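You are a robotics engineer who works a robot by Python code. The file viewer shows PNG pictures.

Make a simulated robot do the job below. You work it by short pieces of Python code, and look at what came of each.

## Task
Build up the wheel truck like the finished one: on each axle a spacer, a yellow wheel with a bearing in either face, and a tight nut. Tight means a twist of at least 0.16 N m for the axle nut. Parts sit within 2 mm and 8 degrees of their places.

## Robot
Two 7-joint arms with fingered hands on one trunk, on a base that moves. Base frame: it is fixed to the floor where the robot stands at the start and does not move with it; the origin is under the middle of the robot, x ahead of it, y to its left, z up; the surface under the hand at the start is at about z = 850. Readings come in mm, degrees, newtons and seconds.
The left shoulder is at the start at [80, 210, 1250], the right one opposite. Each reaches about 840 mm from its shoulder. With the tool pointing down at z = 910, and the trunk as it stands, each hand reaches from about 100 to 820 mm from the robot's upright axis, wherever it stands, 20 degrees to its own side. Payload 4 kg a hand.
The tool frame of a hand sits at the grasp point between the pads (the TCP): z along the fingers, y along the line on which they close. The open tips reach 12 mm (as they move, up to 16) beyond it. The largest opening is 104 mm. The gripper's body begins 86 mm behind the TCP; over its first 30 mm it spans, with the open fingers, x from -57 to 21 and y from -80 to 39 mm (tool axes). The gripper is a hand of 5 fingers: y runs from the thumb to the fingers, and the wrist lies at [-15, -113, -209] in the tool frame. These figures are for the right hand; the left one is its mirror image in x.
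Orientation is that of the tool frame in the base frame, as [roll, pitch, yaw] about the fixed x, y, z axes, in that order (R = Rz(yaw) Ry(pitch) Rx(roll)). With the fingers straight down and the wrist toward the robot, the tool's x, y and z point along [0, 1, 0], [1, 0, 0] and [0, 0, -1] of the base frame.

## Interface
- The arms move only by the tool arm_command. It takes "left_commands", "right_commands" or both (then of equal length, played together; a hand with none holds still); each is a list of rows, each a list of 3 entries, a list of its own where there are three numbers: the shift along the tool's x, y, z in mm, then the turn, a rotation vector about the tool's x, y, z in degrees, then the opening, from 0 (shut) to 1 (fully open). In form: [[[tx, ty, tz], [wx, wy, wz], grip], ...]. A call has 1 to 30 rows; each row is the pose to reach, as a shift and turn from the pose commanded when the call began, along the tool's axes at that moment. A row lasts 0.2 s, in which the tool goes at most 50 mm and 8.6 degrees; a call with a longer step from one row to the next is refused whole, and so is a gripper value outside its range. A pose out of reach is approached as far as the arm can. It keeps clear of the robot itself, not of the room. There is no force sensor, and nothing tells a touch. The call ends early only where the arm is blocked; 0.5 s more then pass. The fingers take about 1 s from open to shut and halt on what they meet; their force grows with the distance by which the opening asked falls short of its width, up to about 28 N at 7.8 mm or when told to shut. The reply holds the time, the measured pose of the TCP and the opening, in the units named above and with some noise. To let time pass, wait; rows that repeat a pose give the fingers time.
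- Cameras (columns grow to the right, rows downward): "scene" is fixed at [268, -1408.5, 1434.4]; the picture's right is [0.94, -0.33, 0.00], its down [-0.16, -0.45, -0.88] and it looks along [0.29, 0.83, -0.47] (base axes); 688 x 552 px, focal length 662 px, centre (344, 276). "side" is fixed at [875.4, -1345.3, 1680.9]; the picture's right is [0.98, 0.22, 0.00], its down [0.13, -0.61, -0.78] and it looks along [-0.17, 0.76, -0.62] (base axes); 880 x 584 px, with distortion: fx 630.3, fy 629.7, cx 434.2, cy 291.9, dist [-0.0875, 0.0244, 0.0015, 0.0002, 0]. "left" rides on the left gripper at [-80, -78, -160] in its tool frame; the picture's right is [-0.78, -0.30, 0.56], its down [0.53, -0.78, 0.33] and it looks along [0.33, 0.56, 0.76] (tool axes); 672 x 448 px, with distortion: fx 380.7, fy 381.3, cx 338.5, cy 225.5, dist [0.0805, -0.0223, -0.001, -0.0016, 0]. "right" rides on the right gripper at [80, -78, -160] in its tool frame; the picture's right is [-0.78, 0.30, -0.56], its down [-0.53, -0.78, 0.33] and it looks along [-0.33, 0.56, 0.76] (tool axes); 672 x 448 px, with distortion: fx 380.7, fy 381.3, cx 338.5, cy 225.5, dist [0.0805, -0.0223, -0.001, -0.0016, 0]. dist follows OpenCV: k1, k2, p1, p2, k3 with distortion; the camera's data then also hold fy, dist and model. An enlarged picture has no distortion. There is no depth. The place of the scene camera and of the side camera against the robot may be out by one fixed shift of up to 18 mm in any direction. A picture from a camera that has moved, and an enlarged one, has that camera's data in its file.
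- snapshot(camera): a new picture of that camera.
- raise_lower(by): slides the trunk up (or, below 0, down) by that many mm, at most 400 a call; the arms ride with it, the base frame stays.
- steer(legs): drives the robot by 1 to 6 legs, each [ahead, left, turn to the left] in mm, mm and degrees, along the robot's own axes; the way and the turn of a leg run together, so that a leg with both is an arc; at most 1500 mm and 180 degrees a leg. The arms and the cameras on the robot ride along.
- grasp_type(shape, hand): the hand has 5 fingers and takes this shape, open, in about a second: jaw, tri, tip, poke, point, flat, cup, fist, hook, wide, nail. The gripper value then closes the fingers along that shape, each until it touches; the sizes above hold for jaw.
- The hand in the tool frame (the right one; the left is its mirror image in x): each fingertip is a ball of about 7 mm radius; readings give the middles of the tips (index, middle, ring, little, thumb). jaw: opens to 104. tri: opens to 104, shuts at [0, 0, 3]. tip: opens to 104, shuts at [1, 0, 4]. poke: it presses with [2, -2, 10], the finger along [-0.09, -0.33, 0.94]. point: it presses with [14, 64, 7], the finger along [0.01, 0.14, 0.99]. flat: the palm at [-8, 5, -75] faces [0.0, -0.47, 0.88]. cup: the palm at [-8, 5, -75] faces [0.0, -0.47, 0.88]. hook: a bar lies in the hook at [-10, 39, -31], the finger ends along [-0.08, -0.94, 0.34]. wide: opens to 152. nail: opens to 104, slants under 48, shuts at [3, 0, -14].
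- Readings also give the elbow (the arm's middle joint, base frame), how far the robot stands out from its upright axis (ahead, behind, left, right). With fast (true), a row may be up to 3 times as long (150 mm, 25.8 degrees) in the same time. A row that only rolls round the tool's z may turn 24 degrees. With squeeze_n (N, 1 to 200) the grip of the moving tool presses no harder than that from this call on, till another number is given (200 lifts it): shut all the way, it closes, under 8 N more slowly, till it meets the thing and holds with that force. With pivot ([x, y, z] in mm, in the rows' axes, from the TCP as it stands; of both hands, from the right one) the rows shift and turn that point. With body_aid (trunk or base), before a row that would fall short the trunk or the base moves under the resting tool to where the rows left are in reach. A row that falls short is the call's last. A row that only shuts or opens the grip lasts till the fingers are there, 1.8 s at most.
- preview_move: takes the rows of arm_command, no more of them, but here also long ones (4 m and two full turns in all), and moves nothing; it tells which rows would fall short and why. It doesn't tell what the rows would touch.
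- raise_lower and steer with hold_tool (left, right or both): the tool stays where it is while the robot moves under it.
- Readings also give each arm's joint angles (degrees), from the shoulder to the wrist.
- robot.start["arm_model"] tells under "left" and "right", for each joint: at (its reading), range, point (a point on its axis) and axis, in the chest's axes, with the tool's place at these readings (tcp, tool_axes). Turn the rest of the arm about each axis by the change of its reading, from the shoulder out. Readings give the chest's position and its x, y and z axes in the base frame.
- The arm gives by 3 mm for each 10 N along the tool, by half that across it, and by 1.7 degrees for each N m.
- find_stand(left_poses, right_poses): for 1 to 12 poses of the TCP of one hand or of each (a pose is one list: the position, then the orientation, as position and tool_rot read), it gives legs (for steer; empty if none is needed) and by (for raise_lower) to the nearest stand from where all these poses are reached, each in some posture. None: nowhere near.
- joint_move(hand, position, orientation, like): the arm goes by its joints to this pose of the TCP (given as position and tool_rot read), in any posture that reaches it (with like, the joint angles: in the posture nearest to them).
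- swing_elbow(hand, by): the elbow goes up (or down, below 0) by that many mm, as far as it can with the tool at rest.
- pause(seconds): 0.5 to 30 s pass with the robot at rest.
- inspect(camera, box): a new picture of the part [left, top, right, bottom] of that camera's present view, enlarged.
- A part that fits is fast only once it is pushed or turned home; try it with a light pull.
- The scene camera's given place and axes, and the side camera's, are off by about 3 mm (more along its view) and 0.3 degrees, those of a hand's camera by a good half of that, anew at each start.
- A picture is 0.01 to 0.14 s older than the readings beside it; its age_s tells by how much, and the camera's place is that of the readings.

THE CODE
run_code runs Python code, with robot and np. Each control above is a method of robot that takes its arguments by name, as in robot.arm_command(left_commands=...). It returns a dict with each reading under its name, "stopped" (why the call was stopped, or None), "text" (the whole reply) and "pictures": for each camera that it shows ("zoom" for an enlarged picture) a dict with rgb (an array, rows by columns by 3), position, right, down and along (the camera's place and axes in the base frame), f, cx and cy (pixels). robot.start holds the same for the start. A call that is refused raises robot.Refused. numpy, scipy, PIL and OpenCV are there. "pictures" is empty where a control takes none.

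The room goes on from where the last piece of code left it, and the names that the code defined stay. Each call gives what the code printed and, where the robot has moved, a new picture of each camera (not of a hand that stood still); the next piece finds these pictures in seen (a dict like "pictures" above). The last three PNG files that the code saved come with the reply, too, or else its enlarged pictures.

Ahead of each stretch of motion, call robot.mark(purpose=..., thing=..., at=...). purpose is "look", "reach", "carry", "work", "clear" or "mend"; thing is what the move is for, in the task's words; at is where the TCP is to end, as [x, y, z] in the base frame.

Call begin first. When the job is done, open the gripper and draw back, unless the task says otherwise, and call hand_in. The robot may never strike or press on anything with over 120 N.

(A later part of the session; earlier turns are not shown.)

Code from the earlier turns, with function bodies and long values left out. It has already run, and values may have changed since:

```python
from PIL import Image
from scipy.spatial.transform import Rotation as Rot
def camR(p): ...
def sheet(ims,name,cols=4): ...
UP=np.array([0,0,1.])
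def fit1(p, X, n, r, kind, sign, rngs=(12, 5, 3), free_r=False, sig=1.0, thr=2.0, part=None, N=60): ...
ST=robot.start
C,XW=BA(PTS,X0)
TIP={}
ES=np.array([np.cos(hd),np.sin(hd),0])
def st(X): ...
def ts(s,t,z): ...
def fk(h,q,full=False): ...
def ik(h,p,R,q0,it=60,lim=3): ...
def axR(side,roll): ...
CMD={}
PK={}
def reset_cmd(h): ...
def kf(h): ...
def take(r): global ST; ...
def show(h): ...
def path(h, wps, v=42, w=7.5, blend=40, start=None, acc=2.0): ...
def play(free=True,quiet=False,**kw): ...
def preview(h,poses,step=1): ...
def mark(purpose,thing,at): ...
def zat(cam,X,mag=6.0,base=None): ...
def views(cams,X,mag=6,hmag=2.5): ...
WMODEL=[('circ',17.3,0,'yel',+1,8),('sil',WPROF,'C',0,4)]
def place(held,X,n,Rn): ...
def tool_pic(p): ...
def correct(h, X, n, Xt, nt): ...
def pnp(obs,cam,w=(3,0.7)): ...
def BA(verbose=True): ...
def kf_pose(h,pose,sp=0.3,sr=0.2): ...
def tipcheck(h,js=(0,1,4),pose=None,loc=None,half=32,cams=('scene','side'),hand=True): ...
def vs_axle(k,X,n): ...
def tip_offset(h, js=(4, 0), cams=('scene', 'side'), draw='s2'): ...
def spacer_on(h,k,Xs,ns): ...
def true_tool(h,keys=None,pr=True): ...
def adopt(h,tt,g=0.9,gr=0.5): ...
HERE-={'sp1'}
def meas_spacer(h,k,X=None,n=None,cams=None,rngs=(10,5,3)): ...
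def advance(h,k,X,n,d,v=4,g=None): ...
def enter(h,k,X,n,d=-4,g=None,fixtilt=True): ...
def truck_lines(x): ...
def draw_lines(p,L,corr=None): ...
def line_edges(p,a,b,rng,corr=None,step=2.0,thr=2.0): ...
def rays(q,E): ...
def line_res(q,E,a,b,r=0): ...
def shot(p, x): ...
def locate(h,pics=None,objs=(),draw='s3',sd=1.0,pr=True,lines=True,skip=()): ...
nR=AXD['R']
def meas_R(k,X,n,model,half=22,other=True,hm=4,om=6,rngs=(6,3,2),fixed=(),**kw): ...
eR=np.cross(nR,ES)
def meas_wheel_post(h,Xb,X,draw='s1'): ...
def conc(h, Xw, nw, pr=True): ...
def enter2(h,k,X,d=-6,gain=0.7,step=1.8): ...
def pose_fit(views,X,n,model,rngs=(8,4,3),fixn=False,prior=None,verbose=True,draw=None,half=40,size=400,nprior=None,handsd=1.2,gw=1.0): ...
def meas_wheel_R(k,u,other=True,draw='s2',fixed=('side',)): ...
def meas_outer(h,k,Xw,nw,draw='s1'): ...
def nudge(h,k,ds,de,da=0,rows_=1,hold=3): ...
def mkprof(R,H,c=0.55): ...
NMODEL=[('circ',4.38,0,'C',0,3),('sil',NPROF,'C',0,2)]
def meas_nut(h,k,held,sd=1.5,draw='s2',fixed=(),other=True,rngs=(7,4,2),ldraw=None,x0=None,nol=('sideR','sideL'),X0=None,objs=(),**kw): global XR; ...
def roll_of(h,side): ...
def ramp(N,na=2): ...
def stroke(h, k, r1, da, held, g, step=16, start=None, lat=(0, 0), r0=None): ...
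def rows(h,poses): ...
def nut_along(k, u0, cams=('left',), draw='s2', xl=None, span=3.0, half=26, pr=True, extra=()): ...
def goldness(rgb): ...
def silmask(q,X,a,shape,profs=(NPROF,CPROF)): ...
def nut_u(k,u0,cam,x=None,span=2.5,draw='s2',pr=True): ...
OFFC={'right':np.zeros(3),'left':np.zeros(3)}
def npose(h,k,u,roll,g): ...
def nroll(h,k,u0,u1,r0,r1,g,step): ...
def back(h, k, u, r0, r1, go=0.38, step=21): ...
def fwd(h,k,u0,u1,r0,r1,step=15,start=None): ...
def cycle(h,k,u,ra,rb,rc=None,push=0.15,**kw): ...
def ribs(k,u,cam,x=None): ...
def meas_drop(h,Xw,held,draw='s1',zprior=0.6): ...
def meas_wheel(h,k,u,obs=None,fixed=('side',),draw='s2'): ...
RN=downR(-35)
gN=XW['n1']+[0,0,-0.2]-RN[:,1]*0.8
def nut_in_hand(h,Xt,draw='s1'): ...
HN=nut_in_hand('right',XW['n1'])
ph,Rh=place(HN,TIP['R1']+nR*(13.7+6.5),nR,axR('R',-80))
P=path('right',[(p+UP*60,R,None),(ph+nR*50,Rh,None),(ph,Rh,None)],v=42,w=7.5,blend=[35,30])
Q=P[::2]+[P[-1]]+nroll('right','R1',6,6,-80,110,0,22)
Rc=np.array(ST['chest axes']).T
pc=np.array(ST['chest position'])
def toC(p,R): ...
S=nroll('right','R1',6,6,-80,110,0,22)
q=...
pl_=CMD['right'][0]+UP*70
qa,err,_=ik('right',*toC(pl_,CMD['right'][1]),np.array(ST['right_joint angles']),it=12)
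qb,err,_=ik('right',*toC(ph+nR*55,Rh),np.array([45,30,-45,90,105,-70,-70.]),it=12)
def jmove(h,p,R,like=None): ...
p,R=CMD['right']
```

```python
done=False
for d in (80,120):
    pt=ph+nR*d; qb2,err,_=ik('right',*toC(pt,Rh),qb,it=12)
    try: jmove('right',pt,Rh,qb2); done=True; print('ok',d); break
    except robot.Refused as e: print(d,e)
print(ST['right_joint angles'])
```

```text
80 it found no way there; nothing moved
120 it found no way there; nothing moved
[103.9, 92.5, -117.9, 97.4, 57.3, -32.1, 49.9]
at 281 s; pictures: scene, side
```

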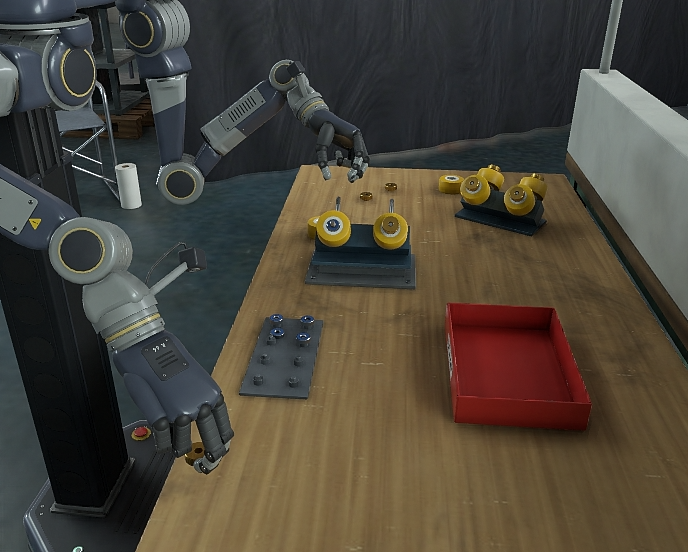

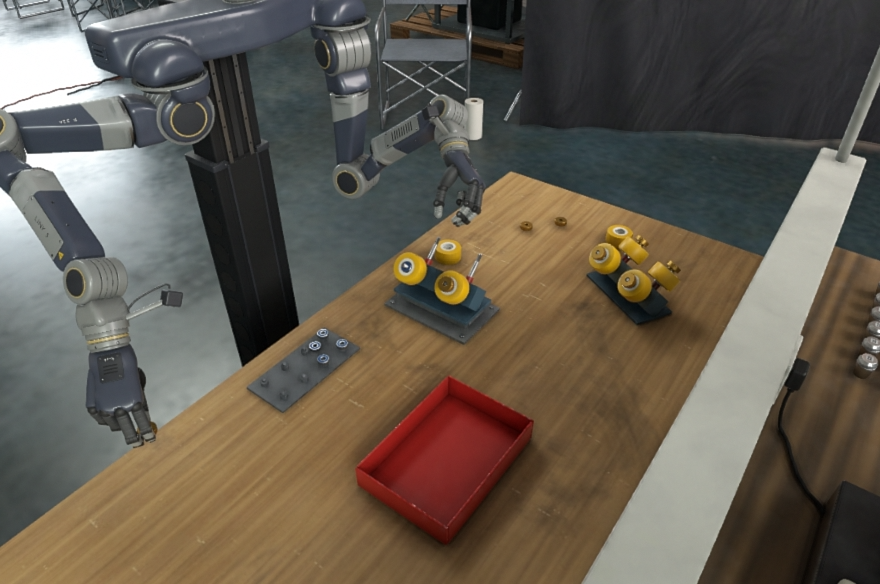

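```python
def selfmotion(h,q,sign,n=40,step=4):
    q=np.array(q,float); p,R=fk(h,q); out=[]; prev=None
    for i in range(n):
        pc_,Rc_,P_,A=fk(h,q,True); J=np.vstack([np.cross(A,pc_-P_).T/300,A.T]); v=np.linalg.svd(J)[2][-1]
        if prev is None:
            dz=(fk(h,q+v*0.1,True)[2][3]-P_[3])[2]; v=v*np.sign(dz)*sign
        elif v@prev<0: v=-v
        prev=v; q=q+v*step
        for _ in range(3):
            pc_,Rc_,P_,A=fk(h,q,True); J=np.vstack([np.cross(A,pc_-P_).T/300,A.T]); e=np.r_[(p-pc_)/300,Rot.from_matrix(R@Rc_.T).as_rotvec()]; q=q+np.degrees(np.linalg.pinv(J)@e)
        out.append((q.copy(),P_[3]))
    return out
Rc=np.array(ST['chest axes']).T; pc=np.array(ST['chest position'])
for q,el in selfmotion('right',ST['right_joint angles'],-1,n=42,step=5)[::3]: print(np.round(q),np.round(st(pc+Rc@el)))
```

```text
[ 105.   90. -116.   97.   57.  -34.   47.] [ 246. -564. 1262.]
[ 108.   82. -108.   97.   56.  -41.   40.] [ 230. -556. 1219.]
[ 110.   74. -101.   97.   53.  -48.   33.] [ 222. -544. 1175.]
[112.  66. -94.  97.  50. -55.  26.] [ 222. -526. 1131.]
[112.  57. -87.  97.  46. -61.  19.] [ 230. -506. 1090.]
[111.  49. -79.  97.  42. -67.  13.] [ 245. -483. 1054.]
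[108.  42. -70.  97.  37. -72.   6.] [ 266. -460. 1025.]
[103.  36. -61.  97.  33. -76.   1.] [ 289. -438. 1003.]
[ 97.  31. -50.  97.  29. -79.  -5.] [ 311. -419.  988.]
[ 90.  27. -39.  97.  25. -81.  -9.] [ 332. -404.  979.]
[ 81.  25. -28.  97.  22. -83. -13.] [ 351. -390.  973.]
[ 73.  23. -17.  97.  19. -84. -17.] [ 369. -379.  970.]
[ 64.  23.  -6.  97.  16. -85. -20.] [ 385. -369.  968.]
[ 55.  23.   6.  97.  14. -86. -23.] [ 402. -360.  968.]
at 281 s; pictures: none, as the robot has not moved
```

```python
def simrows(h,P,q=None):
    Rc=np.array(ST['chest axes']).T; pc=np.array(ST['chest position']); q=np.array(ST[h+'_joint angles'] if q is None else q,float); out=[]
    for p_,R_,g in P:
        q,err,pts=ik(h,Rc.T@(p_-pc),Rc.T@R_,q,it=12); out.append((q,err,st(pc+Rc@pts[3])))
    return out
p,R=CMD['right']; pre=ph+nR*55
Rm=Rot.from_rotvec(Rot.from_matrix(Rh@R.T).as_rotvec()*0.15).as_matrix()@R
for nm,P in (('direct',path('right',[(pre,Rh,None)])),('late',path('right',[(ts(700,-380,975),Rm,None),(pre,Rh,None)],blend=80))):
    print(nm,len(P))
    for q,err,el in simrows('right',P)[::2]: print(np.round(q),round(err,1),np.round(el))
    _=preview('right',P)
```

```text
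direct 18
[ 104.   92. -118.   98.   58.  -31.   48.] 0.0 [ 253. -566. 1275.]
[ 104.   97. -123.  102.   69.  -17.   37.] 0.0 [ 254. -563. 1302.]
[ 104.   98. -124.  105.  113.  -10.  -12.] 0.0 [ 254. -562. 1307.]
[ 104.   94. -122.  106.  147.  -16.  -54.] 0.0 [ 252. -565. 1286.]
[ 103.   86. -117.  105.  146.  -26.  -62.] 0.0 [ 256. -568. 1242.]
[  98.   79. -112.  103.  146.  -35.  -69.] 0.0 [ 282. -570. 1203.]
[  89.   73. -108.   99.  147.  -43.  -75.] 0.0 [ 325. -569. 1170.]
[  78.   68. -103.   93.  149.  -51.  -81.] 0.0 [ 382. -559. 1145.]
[ 65.  65. -97.  85. 150. -59. -87.] 0.0 [ 440. -538. 1130.]
every row is in reach
right fingertips at the last pose, as now bent (base frame): [[589.0, -435.0, 1039.0], [602.0, -445.0, 1035.0], [587.0, -509.0, 1066.0], [596.0, -520.0, 1069.0], [580.0, -461.0, 1012.0]]
late 21
[ 103.   92. -118.   98.   56.  -33.   51.] 0.0 [ 255. -567. 1272.]
[ 102.   90. -115.  108.   49.  -39.   59.] 0.0 [ 261. -569. 1261.]
[  97.   87. -111.  117.   42.  -46.   67.] 0.0 [ 287. -576. 1244.]
[  91.   84. -109.  122.   39.  -47.   69.] 0.0 [ 318. -579. 1228.]
[  90.   84. -111.  122.   41.  -34.   61.] 0.0 [ 322. -580. 1231.]
[  87.   90. -116.  119.   49.  -15.   50.] 0.0 [ 337. -581. 1261.]
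[  78.  100. -126.  114.   54.   10.   46.] 0.0 [ 386. -572. 1315.]
[  69.  103. -133.  107.   48.   28.   49.] 0.0 [ 433. -557. 1332.]
[  61.  101. -135.   99.   41.   42.   51.] 0.0 [ 472. -544. 1325.]
[  53.   98. -135.   89.   35.   54.   52.] 0.0 [ 510. -526. 1310.]
[  48.   96. -134.   84.   32.   61.   52.] 0.0 [ 529. -514. 1301.]
every row is in reach
right fingertips at the last pose, as now bent (base frame): [[589.0, -435.0, 1039.0], [602.0, -445.0, 1035.0], [587.0, -509.0, 1066.0], [596.0, -520.0, 1069.0], [580.0, -461.0, 1012.0]]
at 281 s; pictures: scene, side
```

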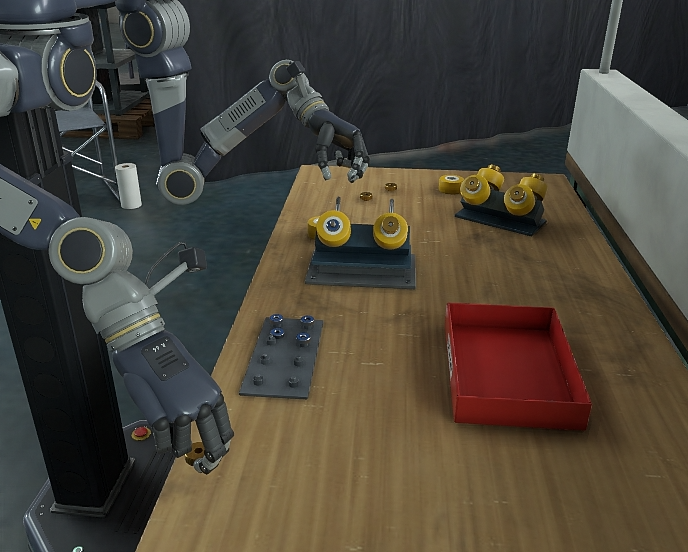

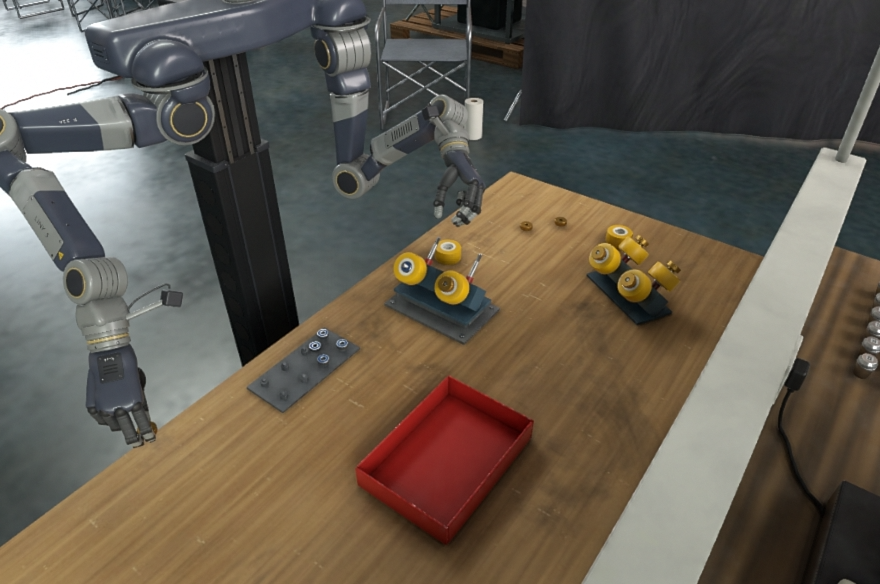

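```python
pm=ts(715,-380,965); P=path('right',[(pm,R,None)]); qm=simrows('right',P)[-1][0]; print(np.round(qm))
SM=selfmotion('right',qm,-1,n=30,step=5); print(max(q[0] for q,el in SM))
if max(q[0] for q,el in SM)<104:
    mark('carry','axle nut',ph); play(right=P,free=False)
    try:
        qb2,err,_=ik('right',*toC(pre,Rh),qb,it=12); jmove('right',pre,Rh,qb2); print('joint move done')
    except robot.Refused as e:
        print(e); r=take(robot.swing_elbow(hand='right',by=float(975-ST['right_elbow'][2]))); show('right'); print(st(ST['right_elbow']))
```

```text
[  68.   82. -104.  116.   39.  -79.   91.]
71.09566873970255
right t=283.7 st=[ 716.18 -380.6   968.5 ] dev_tool=[ 0.19  1.31 -3.5 ] rot=[-0.1  -0.    0.08] open=21.8 q=[  68.   85. -104.  117.   41.  -79.   93.] chestz=1250.2
right t=288.4 st=[ 718.41 -169.83 1027.6 ] dev_tool=[ 1.11  0.66 -0.4 ] rot=[-0.14  0.12  0.08] open=20.9 q=[ 56.  38. -60.  85. 112. -81. -67.] chestz=1251.7
joint move done
at 288 s; pictures: scene, right, side
```

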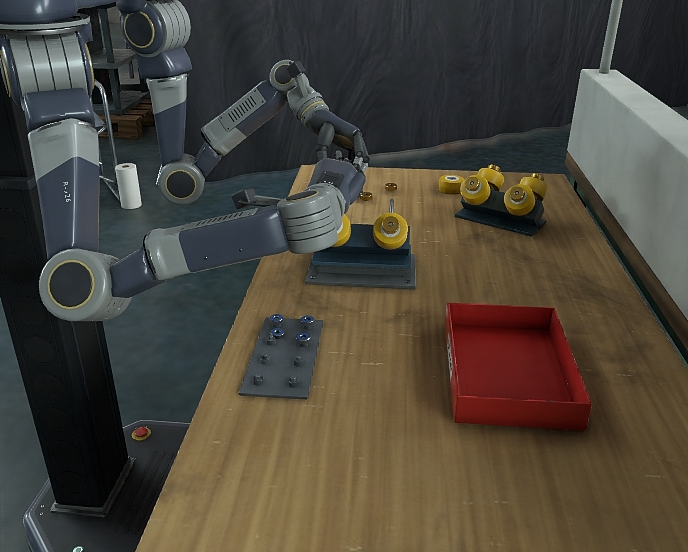

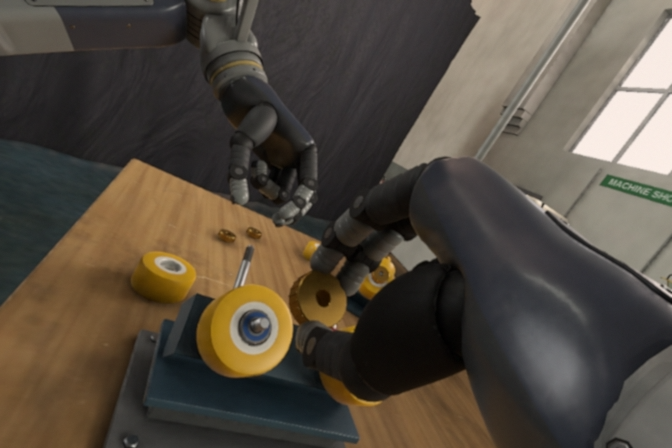

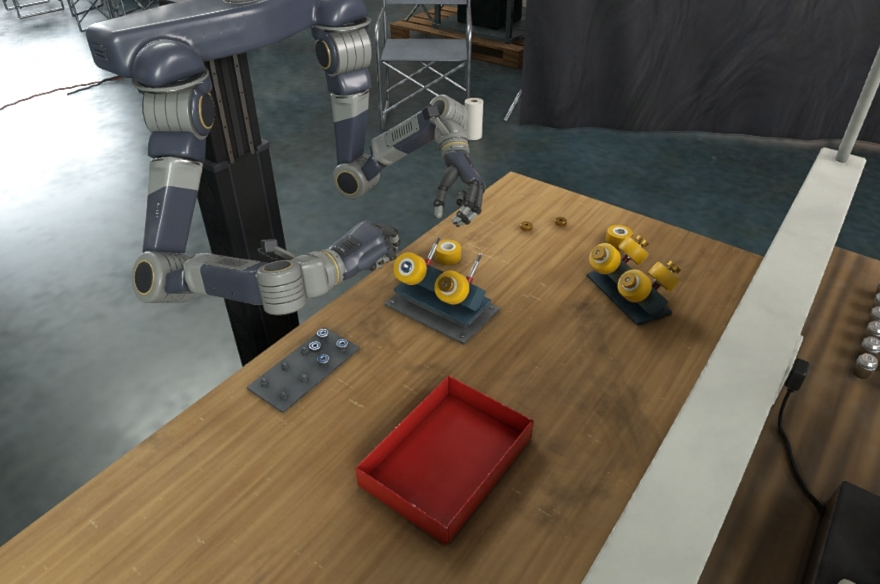

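```python
XWR={}
xl,tl=locate('left',draw=None,pr=False); X=TIP['R1']-nR*14.8
XWR['R1']=pose_fit([shot(zat('left',X-nR*16,4),xl)]+views(['side','scene'],X),X,nR,WMODEL,rngs=(5,3),gw=8); vs_axle('R1',*XWR['R1'])
def loc_wheel(h,k,draw='s3'):
    X,n=XWR[k]; z0=zat(h,X-n*12,2.4); a,b=tool_pic(z0); z=shot(z0,np.zeros(6))
    Xs,_=pose_fit([z],X,n,WMODEL,rngs=(14,6,3),fixn=True,gw=10,draw=draw,half=42,size=500); d=X-Xs
    x=np.r_[camR(z0)@d,0,0,0]; print(h,'true-read',st(d),'true-cmd',st(a+d-CMD[h][0])); return x,(a+d,b)
def meas_nut2(h,k,held,obs=None,fixed=(),draw='s2',rngs=(7,4,2),**kw):
    xr,tr=loc_wheel(h,k); X=tr[0]+tr[1]@held[0]; n=tr[1]@held[1]; z=shot(zat(h,X,4),xr)
    F=fit1(z,X,n,4.35,'C',0,(16,6,3),True)
    if F is not None and abs(F['r']-4.35)<0.4: X=F['X']
    V=[z]
    if obs: xl,tl=locate(obs,draw=None,pr=False,skip=[k]); V.append(shot(zat(obs,X,6),xl))
    V+=views(fixed,X)
    X,n=pose_fit(V,X,n,NMODEL,rngs=rngs,draw=draw,half=26,size=520,gw=6,**kw); hd=(tr[1].T@(X-tr[0]),tr[1].T@n); print('in tool',*hd)
    vs_axle(k,X,n); vs_axle(k,X-n*13.7,n); return X,n,tr,hd
P=path('right',[(ph,Rh,None)],v=20); play(right=P+[P[-1]],free=False)
Xn,nn_,tr,hd=meas_nut2('right','R1',HN,obs='left')
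```

```text
fit [('left', 'sil', 52, 98, -0.04), ('side', 'circ', 60, 60, -0.08), ('side', 'sil', 94, 99, -0.04), ('scene', 'circ', 15, 16, -0.08), ('scene', 'sil', 44, 47, -0.06)] []
R1 off s,e,along [  0.09  -0.86 -15.14] tilt [ 0.06 -0.43]
right t=290.1 st=[ 717.95 -130.78  988.  ] dev_tool=[1.49 0.2  0.21] rot=[-0.04  0.12  0.08] open=21.1 q=[ 53.  32. -62.  83. 108. -77. -72.] chestz=1251.7
fit [('right', 'circ', 33, 35, -0.09), ('right', 'sil', 59, 71, -0.06)] []
right true-read [-0.92  1.09 -1.73] true-cmd [-2.2   0.4  -0.68]
fit [('right', 'circ', 38, 56, -0.02), ('right', 'sil', 60, 85, -0.08), ('left', 'sil', 38, 72, -0.05)] []
in tool [ 2.18 -0.77  0.58] [ 0.01  0.03 -1.  ]
R1 off s,e,along [-2.82  0.98 19.07] tilt [-0.38  1.52]
R1 off s,e,along [-2.73  0.62  5.38] tilt [-0.38  1.52]
at 290 s; pictures: scene, right, side, s3.png, s2.png
```

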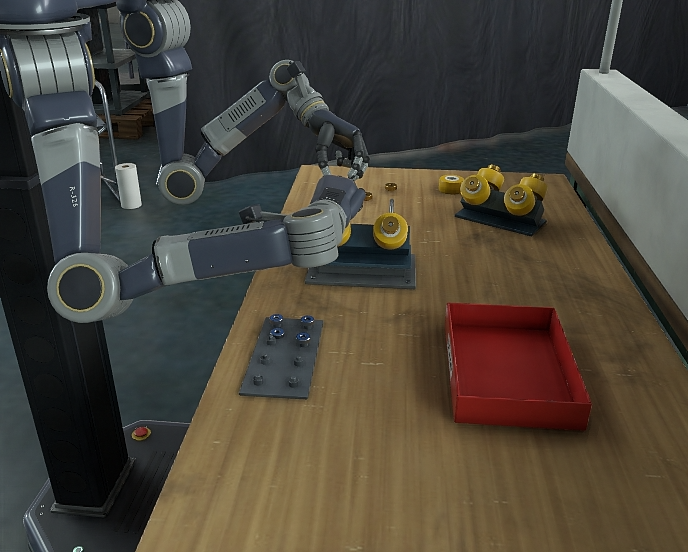

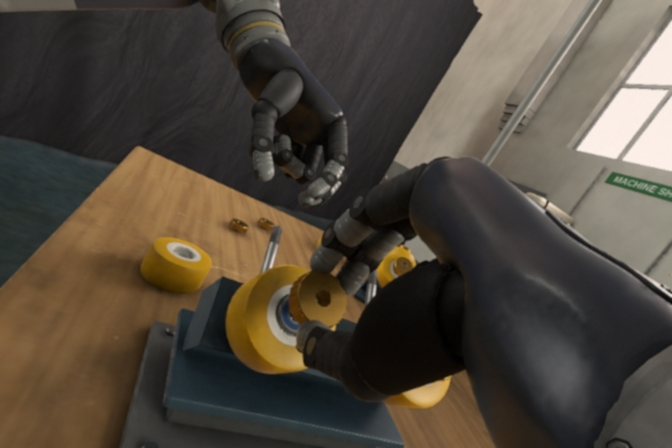

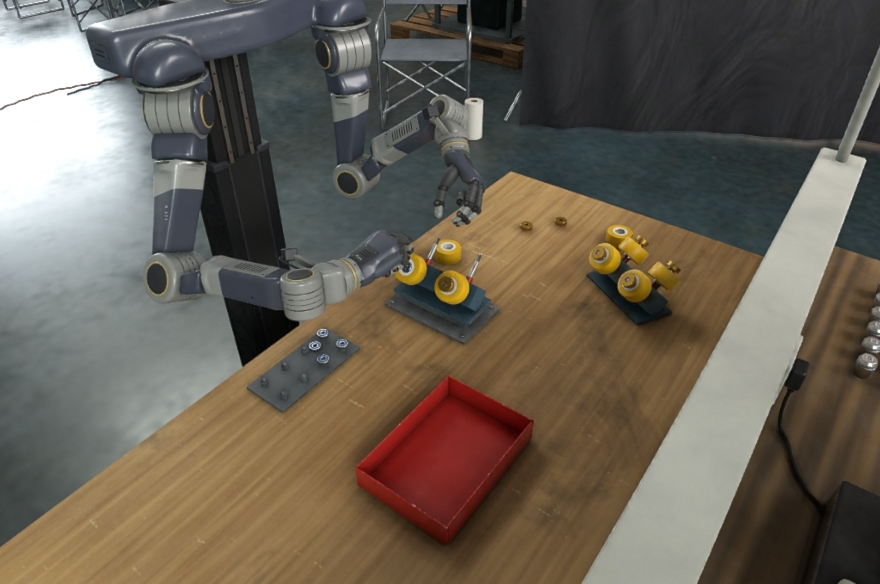

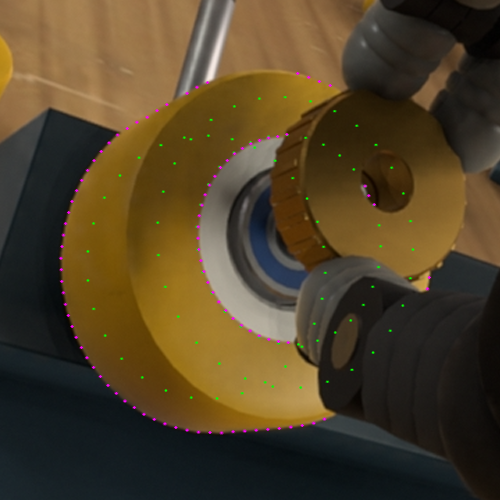

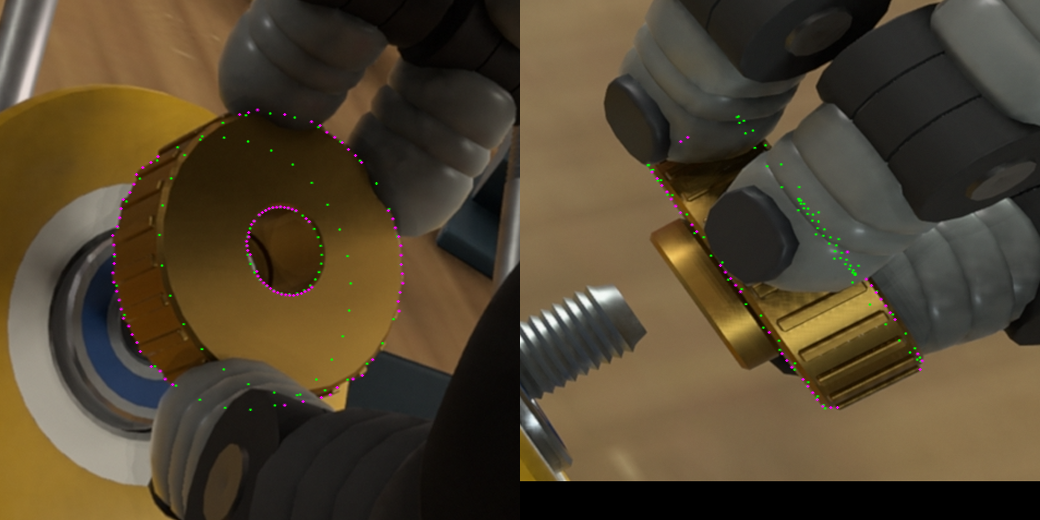

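```python
HN=(hd[0],np.array([0,0,-1.]))
nudge('right','R1',2.4,-0.5,-3.3,rows_=3,hold=1)
Xn,nn_,tr,hd=meas_nut2('right','R1',HN,obs='left')
```

```text
right t=291.6 st=[ 721.28 -130.16  984.6 ] dev_tool=[ 0.31 -1.08 -0.24] rot=[-0.04  0.12  0.08] open=21.1 q=[ 52.  32. -61.  82. 108. -76. -72.] chestz=1251.7
fit [('right', 'circ', 35, 38, -0.09), ('right', 'sil', 61, 75, -0.06)] []
right true-read [-0.94  1.39  0.1 ] true-cmd [-1.14  1.37 -0.93]
fit [('right', 'circ', 40, 59, -0.01), ('right', 'sil', 65, 86, -0.08), ('left', 'sil', 37, 75, -0.07)] []
in tool [ 2.03 -0.7   0.72] [ 0.01  0.02 -1.  ]
R1 off s,e,along [ 0.79  1.03 14.76] tilt [-0.09  1.39]
R1 off s,e,along [0.81 0.7  1.06] tilt [-0.09  1.39]
at 292 s; pictures: scene, right, side, s3.png, s2.png
```

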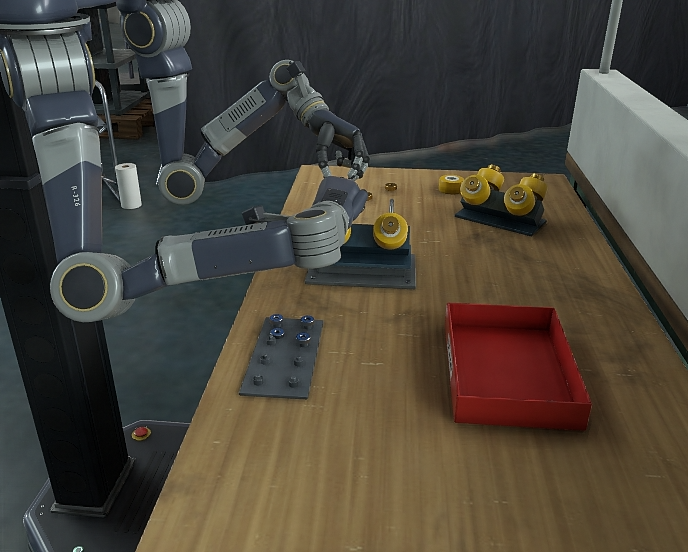

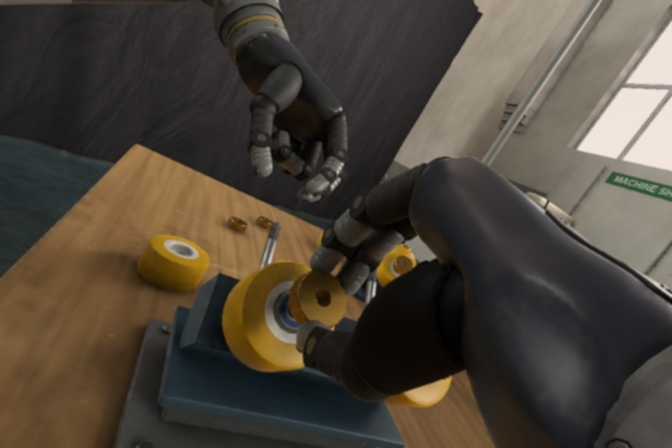

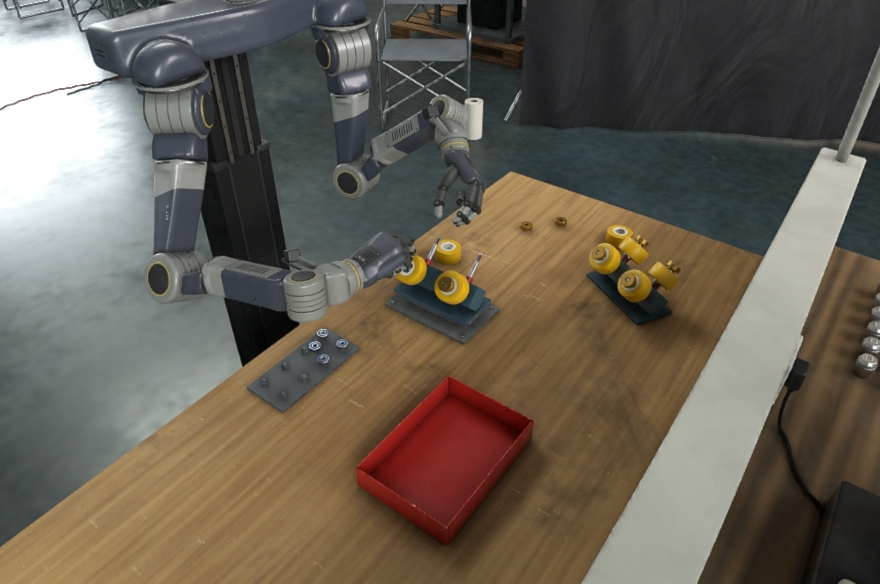

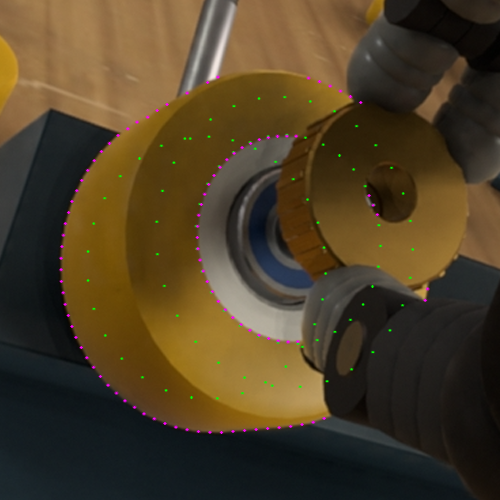

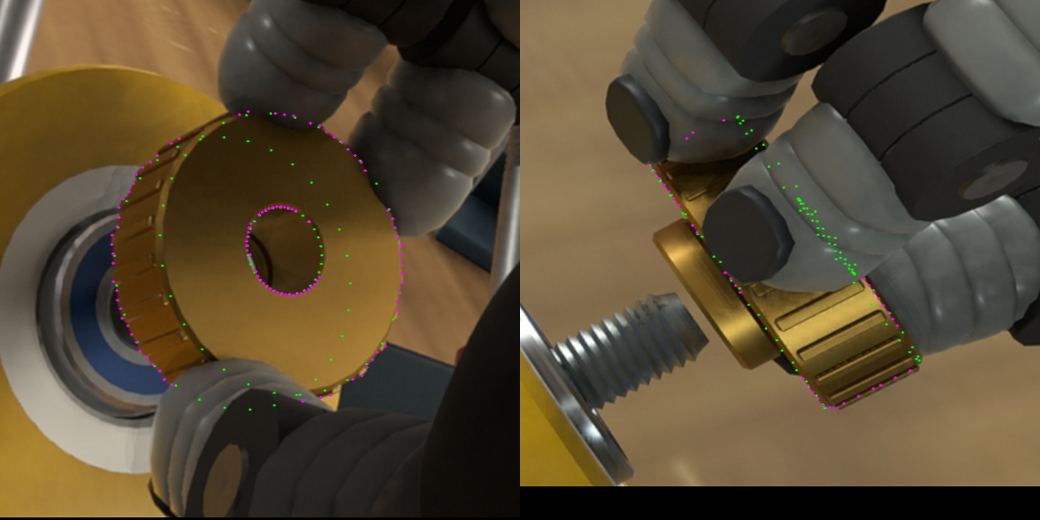

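```python
P=enter2('right','R1',Xn-nn_*13.7,d=-3.0,gain=0.7,step=1.5)
mark('carry','axle nut',P[-1][0]-nR*4); r=play(right=P+[P[-1]],free=False)
Xn,nn_,tr,hd=meas_nut2('right','R1',HN,obs='left'); d=(Xn-TIP['R1'])@nR-13.7
if d<-2 and nn_@nR>np.cos(np.radians(4)):
    v=Xn-TIP['R1']; nudge('right','R1',-0.7*(v@ES),-0.7*(v@eR),-7.6-d,rows_=3,hold=1)
    Xn,nn_,tr,hd=meas_nut2('right','R1',HN,obs='left')
```

```text
right t=292.9 st=[ 721.43 -126.58  982.4 ] dev_tool=[-0.14  0.49 -0.22] rot=[-0.04  0.12  0.08] open=20.3 q=[ 51.  32. -62.  82. 108. -76. -73.] chestz=1251.7
fit [('right', 'circ', 31, 31, -0.09), ('right', 'sil', 58, 70, -0.06)] []
right true-read [-0.73  2.18 -0.6 ] true-cmd [-1.33  1.31 -0.11]
fit [('right', 'circ', 43, 60, -0.03), ('right', 'sil', 59, 85, -0.09), ('left', 'sil', 35, 63, -0.04)] []
in tool [ 1.68 -1.03  0.71] [-0.01 -0.01 -1.  ]
R1 off s,e,along [ 0.32  0.69 11.33] tilt [ 0.83 -0.57]
R1 off s,e,along [ 0.12  0.83 -2.37] tilt [ 0.83 -0.57]
right t=293.8 st=[ 719.79 -122.93  977.7 ] dev_tool=[ 1.21 -0.02  0.45] rot=[-0.24  0.19  0.15] open=20.1 q=[ 51.  32. -62.  82. 107. -76. -73.] chestz=1251.8
fit [('right', 'circ', 28, 30, -0.09), ('right', 'sil', 61, 73, -0.06)] []
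right true-read [-0.63  2.42 -0.49] true-cmd [-1.18  0.73 -0.15]
fit [('right', 'circ', 47, 59, -0.03), ('right', 'sil', 56, 81, -0.1), ('left', 'sil', 49, 83, -0.05)] []
in tool [ 1.73 -1.18  0.8 ] [-0.02 -0.04 -1.  ]
R1 off s,e,along [ 0.17 -0.37  6.38] tilt [ 0.69 -2.83]
R1 off s,e,along [ 0.01  0.31 -7.3 ] tilt [ 0.69 -2.83]
at 294 s; pictures: scene, right, side, s3.png, s2.png
```

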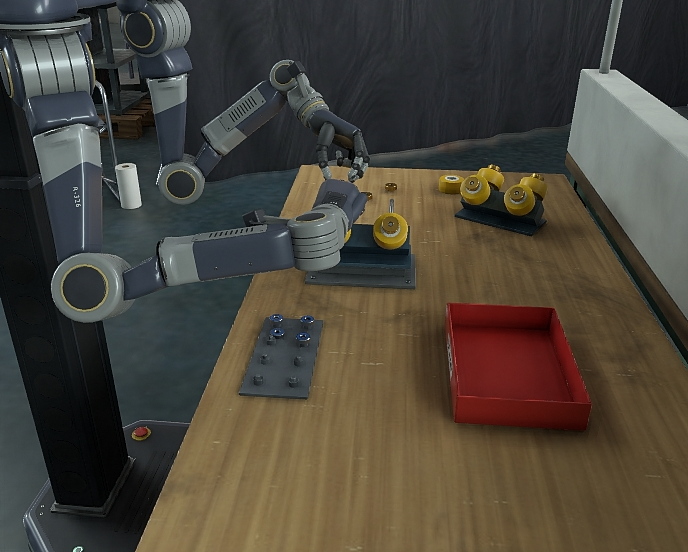

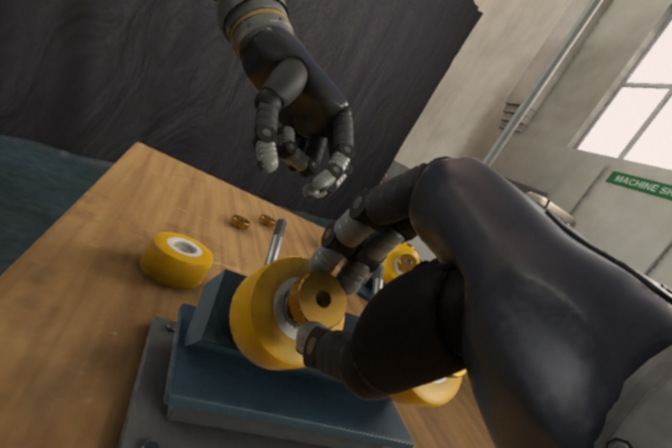

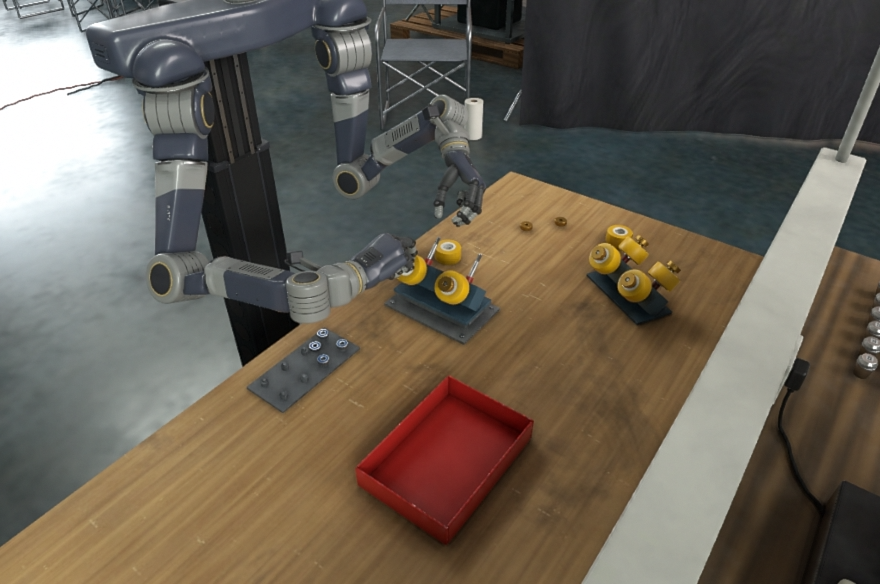

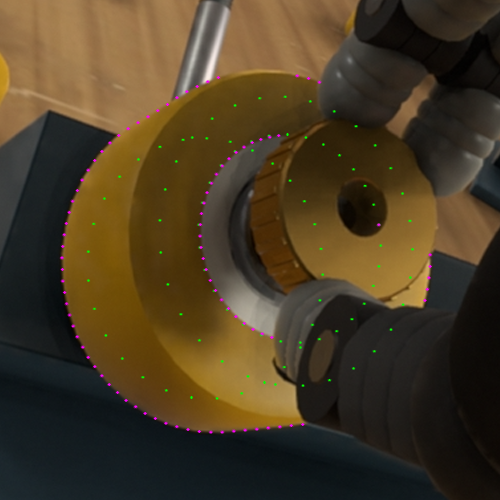

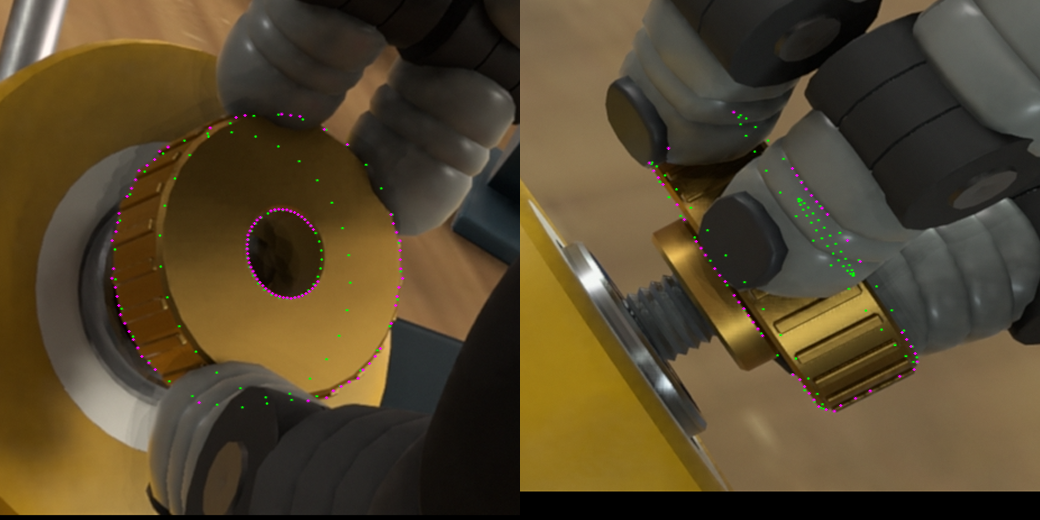

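```python
CMD['right']=(CMD['right'][0]+ts(-1.1,0.8,-0.15),CMD['right'][1]); OFFC['right']=np.zeros(3)
hn=np.array([1.7,-1.0,0.7]); vs_axle('R1',CMD['right'][0]+CMD['right'][1]@hn,nR)
P=stroke('right','R1',100,-2.0,hn,0.0,step=14); r=preview('right',P)
if 'every row' in r['text']:
    mark('work','axle nut',P[-1][0]); play(right=P,free=False); print(ST['right_fingertips'])
    u=nut_u('R1',5.8,'left')
```

```text
R1 off s,e,along [ 0.32 -0.15  6.44] tilt [0. 0.]
every row is in reach
right fingertips at the last pose, as now bent (base frame): [[605.0, -419.0, 959.0], [590.0, -408.0, 963.0], [565.0, -433.0, 1027.0], [554.0, -430.0, 1034.0], [614.0, -393.0, 987.0]]
right t=297.2 st=[ 717.2  -124.98  975.9 ] dev_tool=[ 1.27  1.41 -2.39] rot=[-0.06  0.23 -0.27] open=20.9 q=[  22.   51.  -55.   93.   57. -116.  148.] chestz=1250.4
[[8.5, 15.7, 2.9], [-9.2, 15.5, 3.6], [-24.5, -3.8, -65.5], [-36.5, -5.3, -71.4], [-0.8, -20.4, 2.6]]
R1 nut top along 5.75
at 297 s; pictures: scene, right, side, s2.png
```

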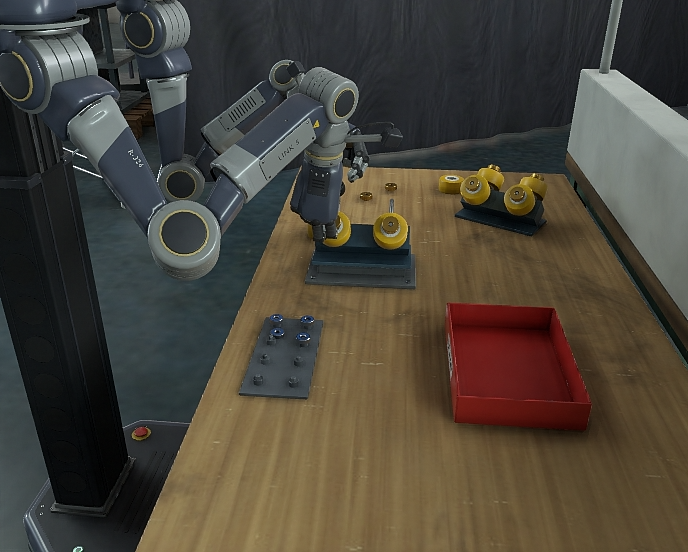

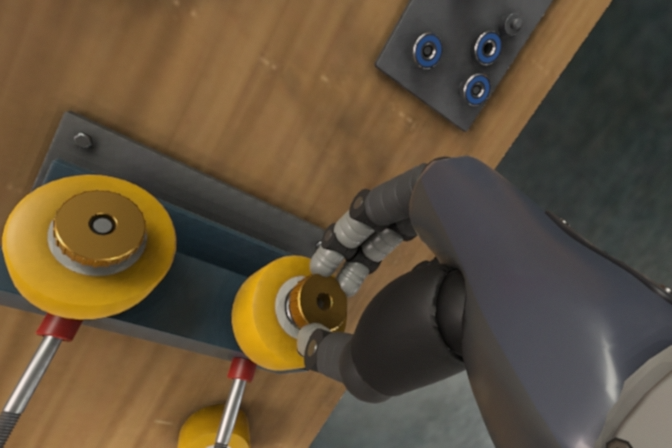

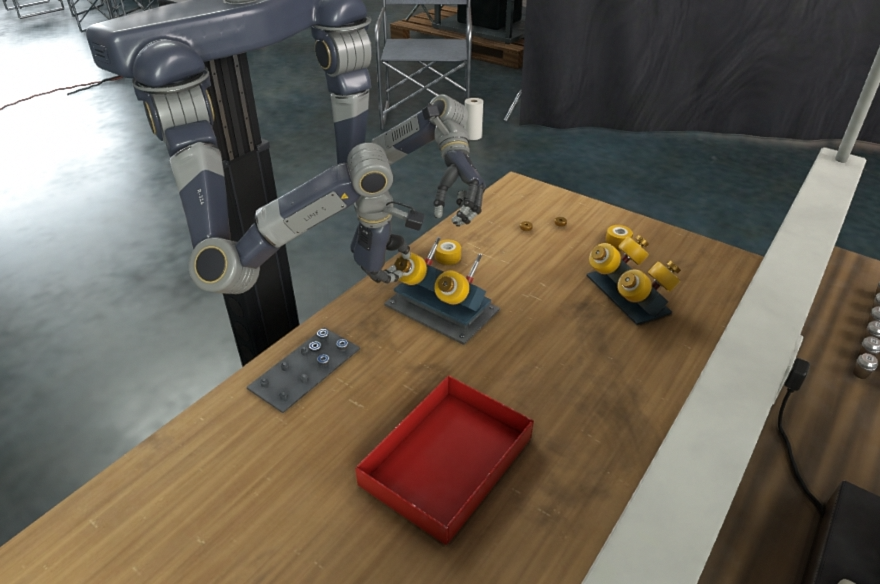

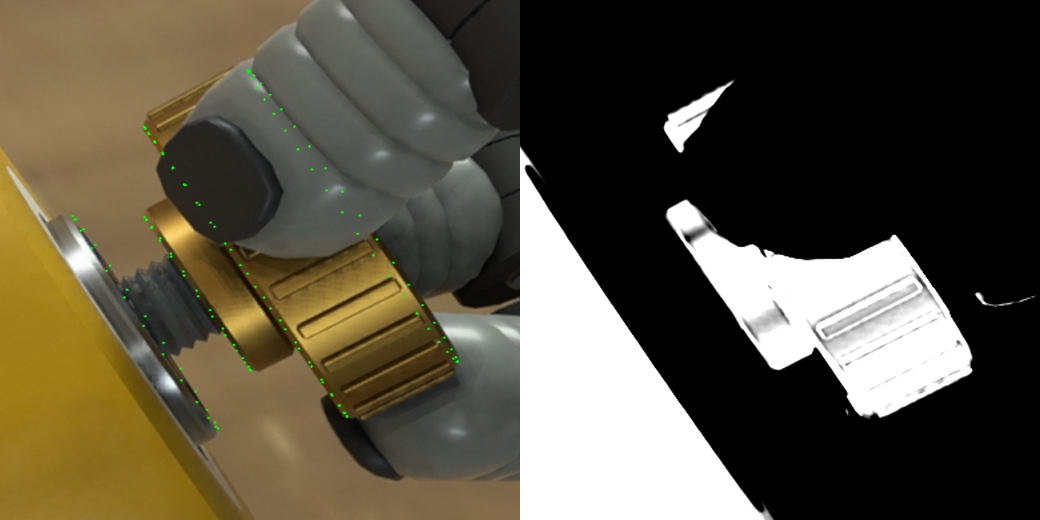

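```python
r=preview('right',back('right','R1',u,100,-100))
ra=100; US=[u]
if 'every row' in r['text']:
    for i in range(6):
        u1=cycle('right','R1',u,ra,-100,95,push=0.05); ra=95
        um=nut_u('R1',u1,'left',span=1.5); US.append(um); print(ST['right_fingertips'][0],ST['right_fingertips'][1],ST['right_fingertips'][4])
        if abs(um-u1)>0.35: u=um; print('unexpected'); break
        u=0.5*(um+u1)
print(US,u)
```

```text
every row is in reach
right fingertips at the last pose, as now bent (base frame): [[599.0, -392.0, 984.0], [617.0, -397.0, 985.0], [609.0, -460.0, 1022.0], [619.0, -468.0, 1027.0], [604.0, -420.0, 960.0]]
right t=305.9 st=[ 719.33 -122.15  976.9 ] dev_tool=[ 1.58  0.5  -0.72] rot=[-0.08 -0.02  0.22] open=23.6 q=[  27.   57.  -66.   94.   64. -108.  148.] chestz=1252.2
R1 nut top along 5.12
[9.2, 16.8, 3.3] [-9.2, 16.8, 2.5] [-0.4, -18.6, 2.0]
right t=314.3 st=[ 717.74 -120.57  977.6 ] dev_tool=[-0.15 -0.97 -0.75] rot=[-0.18 -0.02  0.22] open=22.7 q=[  28.   60.  -69.   94.   66. -106.  150.] chestz=1250.7
R1 nut top along 4.42
[9.1, 18.2, 3.4] [-8.6, 18.9, 3.4] [0.1, -17.7, 2.6]
right t=322.8 st=[ 718.37 -120.5   977.5 ] dev_tool=[ 0.48 -0.99 -1.31] rot=[-0.18  0.12  0.08] open=23.8 q=[  28.   59.  -68.   94.   66. -106.  150.] chestz=1250.6
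R1 nut top along 3.74
[8.9, 18.5, 3.4] [-8.6, 18.9, 3.4] [-1.1, -18.4, 2.3]
right t=330.9 st=[ 719.7  -119.57  976.6 ] dev_tool=[ 1.81 -1.14 -0.68] rot=[0.13 0.26 0.22] open=23.0 q=[  28.   59.  -68.   94.   66. -106.  150.] chestz=1251.0
R1 nut top along 3.12
[8.1, 18.2, 3.8] [-8.6, 18.9, 3.4] [0.1, -18.7, 3.3]
right t=339.1 st=[ 719.5 -120.1  974.8] dev_tool=[ 1.75  0.52 -0.44] rot=[0.02 0.19 0.  ] open=23.1 q=[  28.   58.  -68.   94.   65. -106.  149.] chestz=1250.7
R1 nut top along 2.46
[8.6, 17.5, 4.1] [-8.6, 18.9, 3.4] [-0.7, -19.1, 2.3]
right t=347.6 st=[ 719.52 -120.86  975.6 ] dev_tool=[ 1.77  0.49 -2.2 ] rot=[0.02 0.12 0.08] open=21.5 q=[  28.   58.  -68.   94.   65. -106.  149.] chestz=1250.2
R1 nut top along 1.76
[8.5, 17.8, 4.0] [-8.4, 17.8, 4.3] [-0.2, -17.8, 2.8]
[np.float64(5.749999999999991), np.float64(5.122916666666653), np.float64(4.420833333333317), np.float64(3.7437499999999813), np.float64(3.116666666666652), np.float64(2.4645833333333194), np.float64(1.7624999999999846)] 1.7624999999999849
at 348 s; pictures: scene, right, side, s2.png
```

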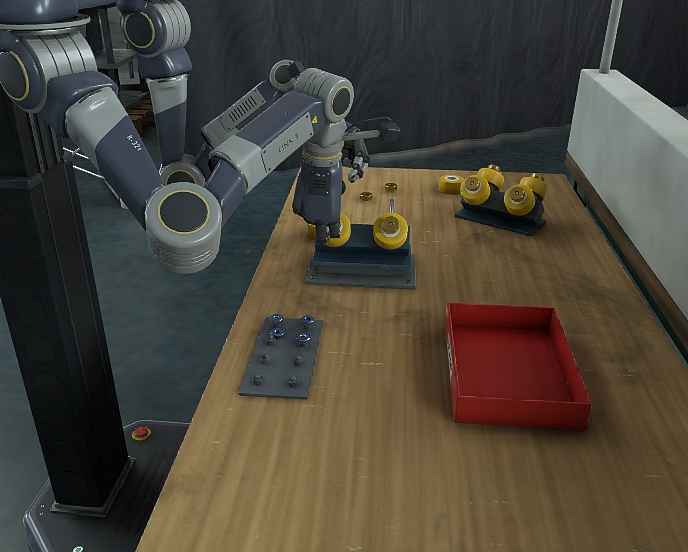

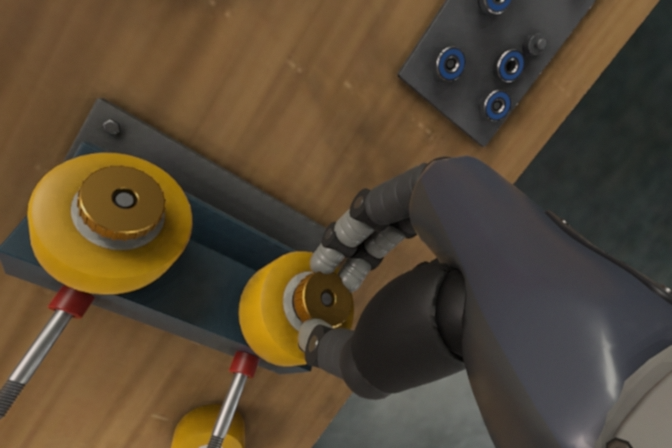

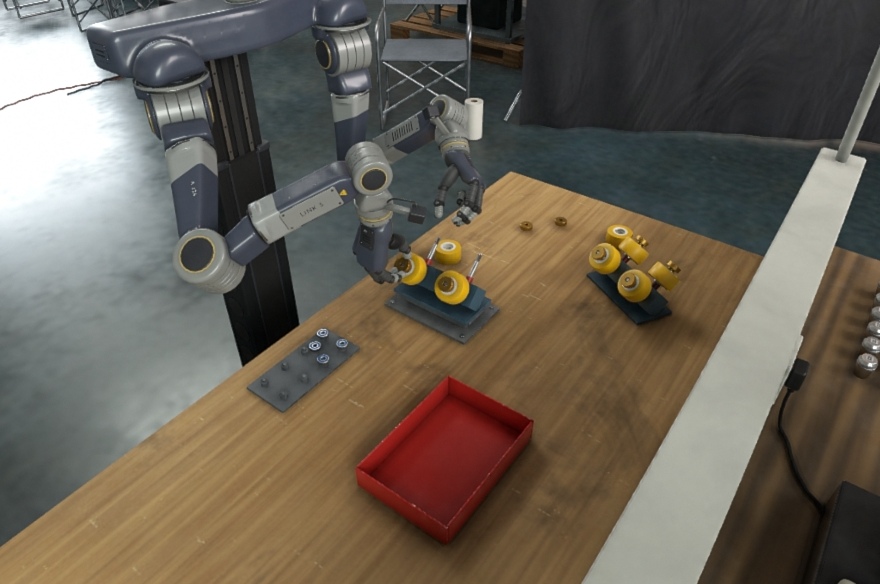

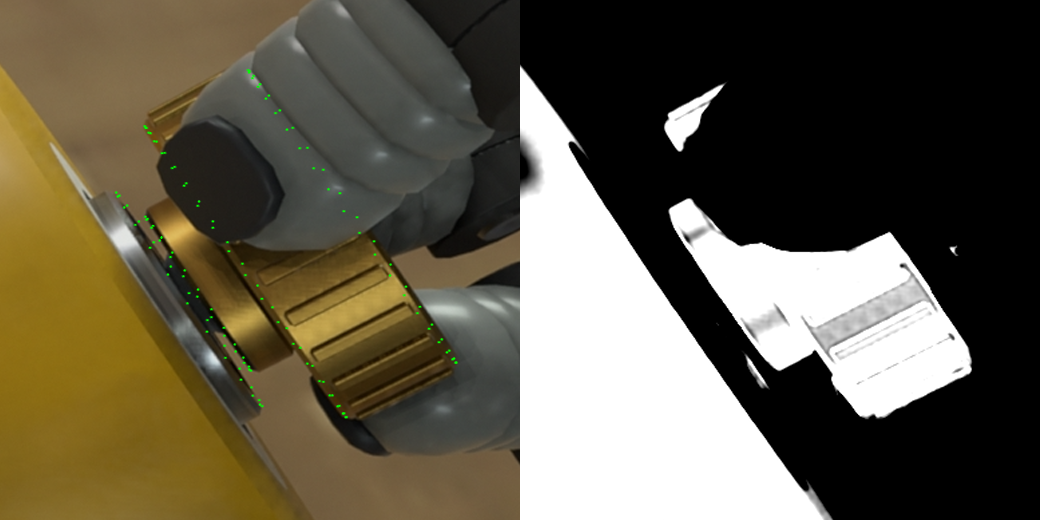

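```python
OFFC['right']=np.zeros(3)
B=back('right','R1',u,95,-75); mark('work','axle nut',B[-1][0]); play(right=B,free=False)
xr,tr=loc_wheel('right','R1'); print('nut in tool',tr[1].T@(TIP['R1']+nR*u-tr[0]))
OFFC['right']=-0.6*(tr[0]-CMD['right'][0])
F=fwd('right','R1',u,u-0.33,-75,20,step=13)
play(right=F+[F[-1]],free=False,squeeze_n=200); print(ST['right_fingertips'])
RIB=[ribs('R1',u-0.33,'left')[2]]; u2=nut_u('R1',u-0.33,'left',span=1.5)
def ribsheet(n=4):
    sheet(RIB[-n:],'s1',1); im=Image.open('s1.png'); im.resize((im.width*2,im.height*2)).save('s1.png')
ribsheet()
```

```text
right t=352.0 st=[ 720.2  -120.67  974.  ] dev_tool=[-2.57  0.83 -0.89] rot=[-0.17  0.36  0.14] open=39.0 q=[  45.   86. -132.   84.   31.   49.   51.] chestz=1251.5
fit [('right', 'circ', 34, 38, -0.1), ('right', 'sil', 67, 81, -0.06)] []
right true-read [-1.93  1.83  0.19] true-cmd [ 1.13 -0.17 -0.34]
nut in tool [1.18 0.96 0.39]
right t=355.6 st=[ 715.88 -121.07  973.5 ] dev_tool=[-1.9   0.36 -1.07] rot=[-0.08 -0.03  0.36] open=18.4 q=[ 60.  50. -96. 117.  38. -60.  91.] chestz=1252.5
[[8.8, 18.5, 4.1], [-9.2, 15.4, 3.7], [-24.5, -3.3, -65.0], [-36.5, -5.0, -69.1], [-2.3, -17.4, 2.2]]
R1 nut top along 1.48
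at 356 s; pictures: scene, right, side, s3.png, s2.png, s1.png
```

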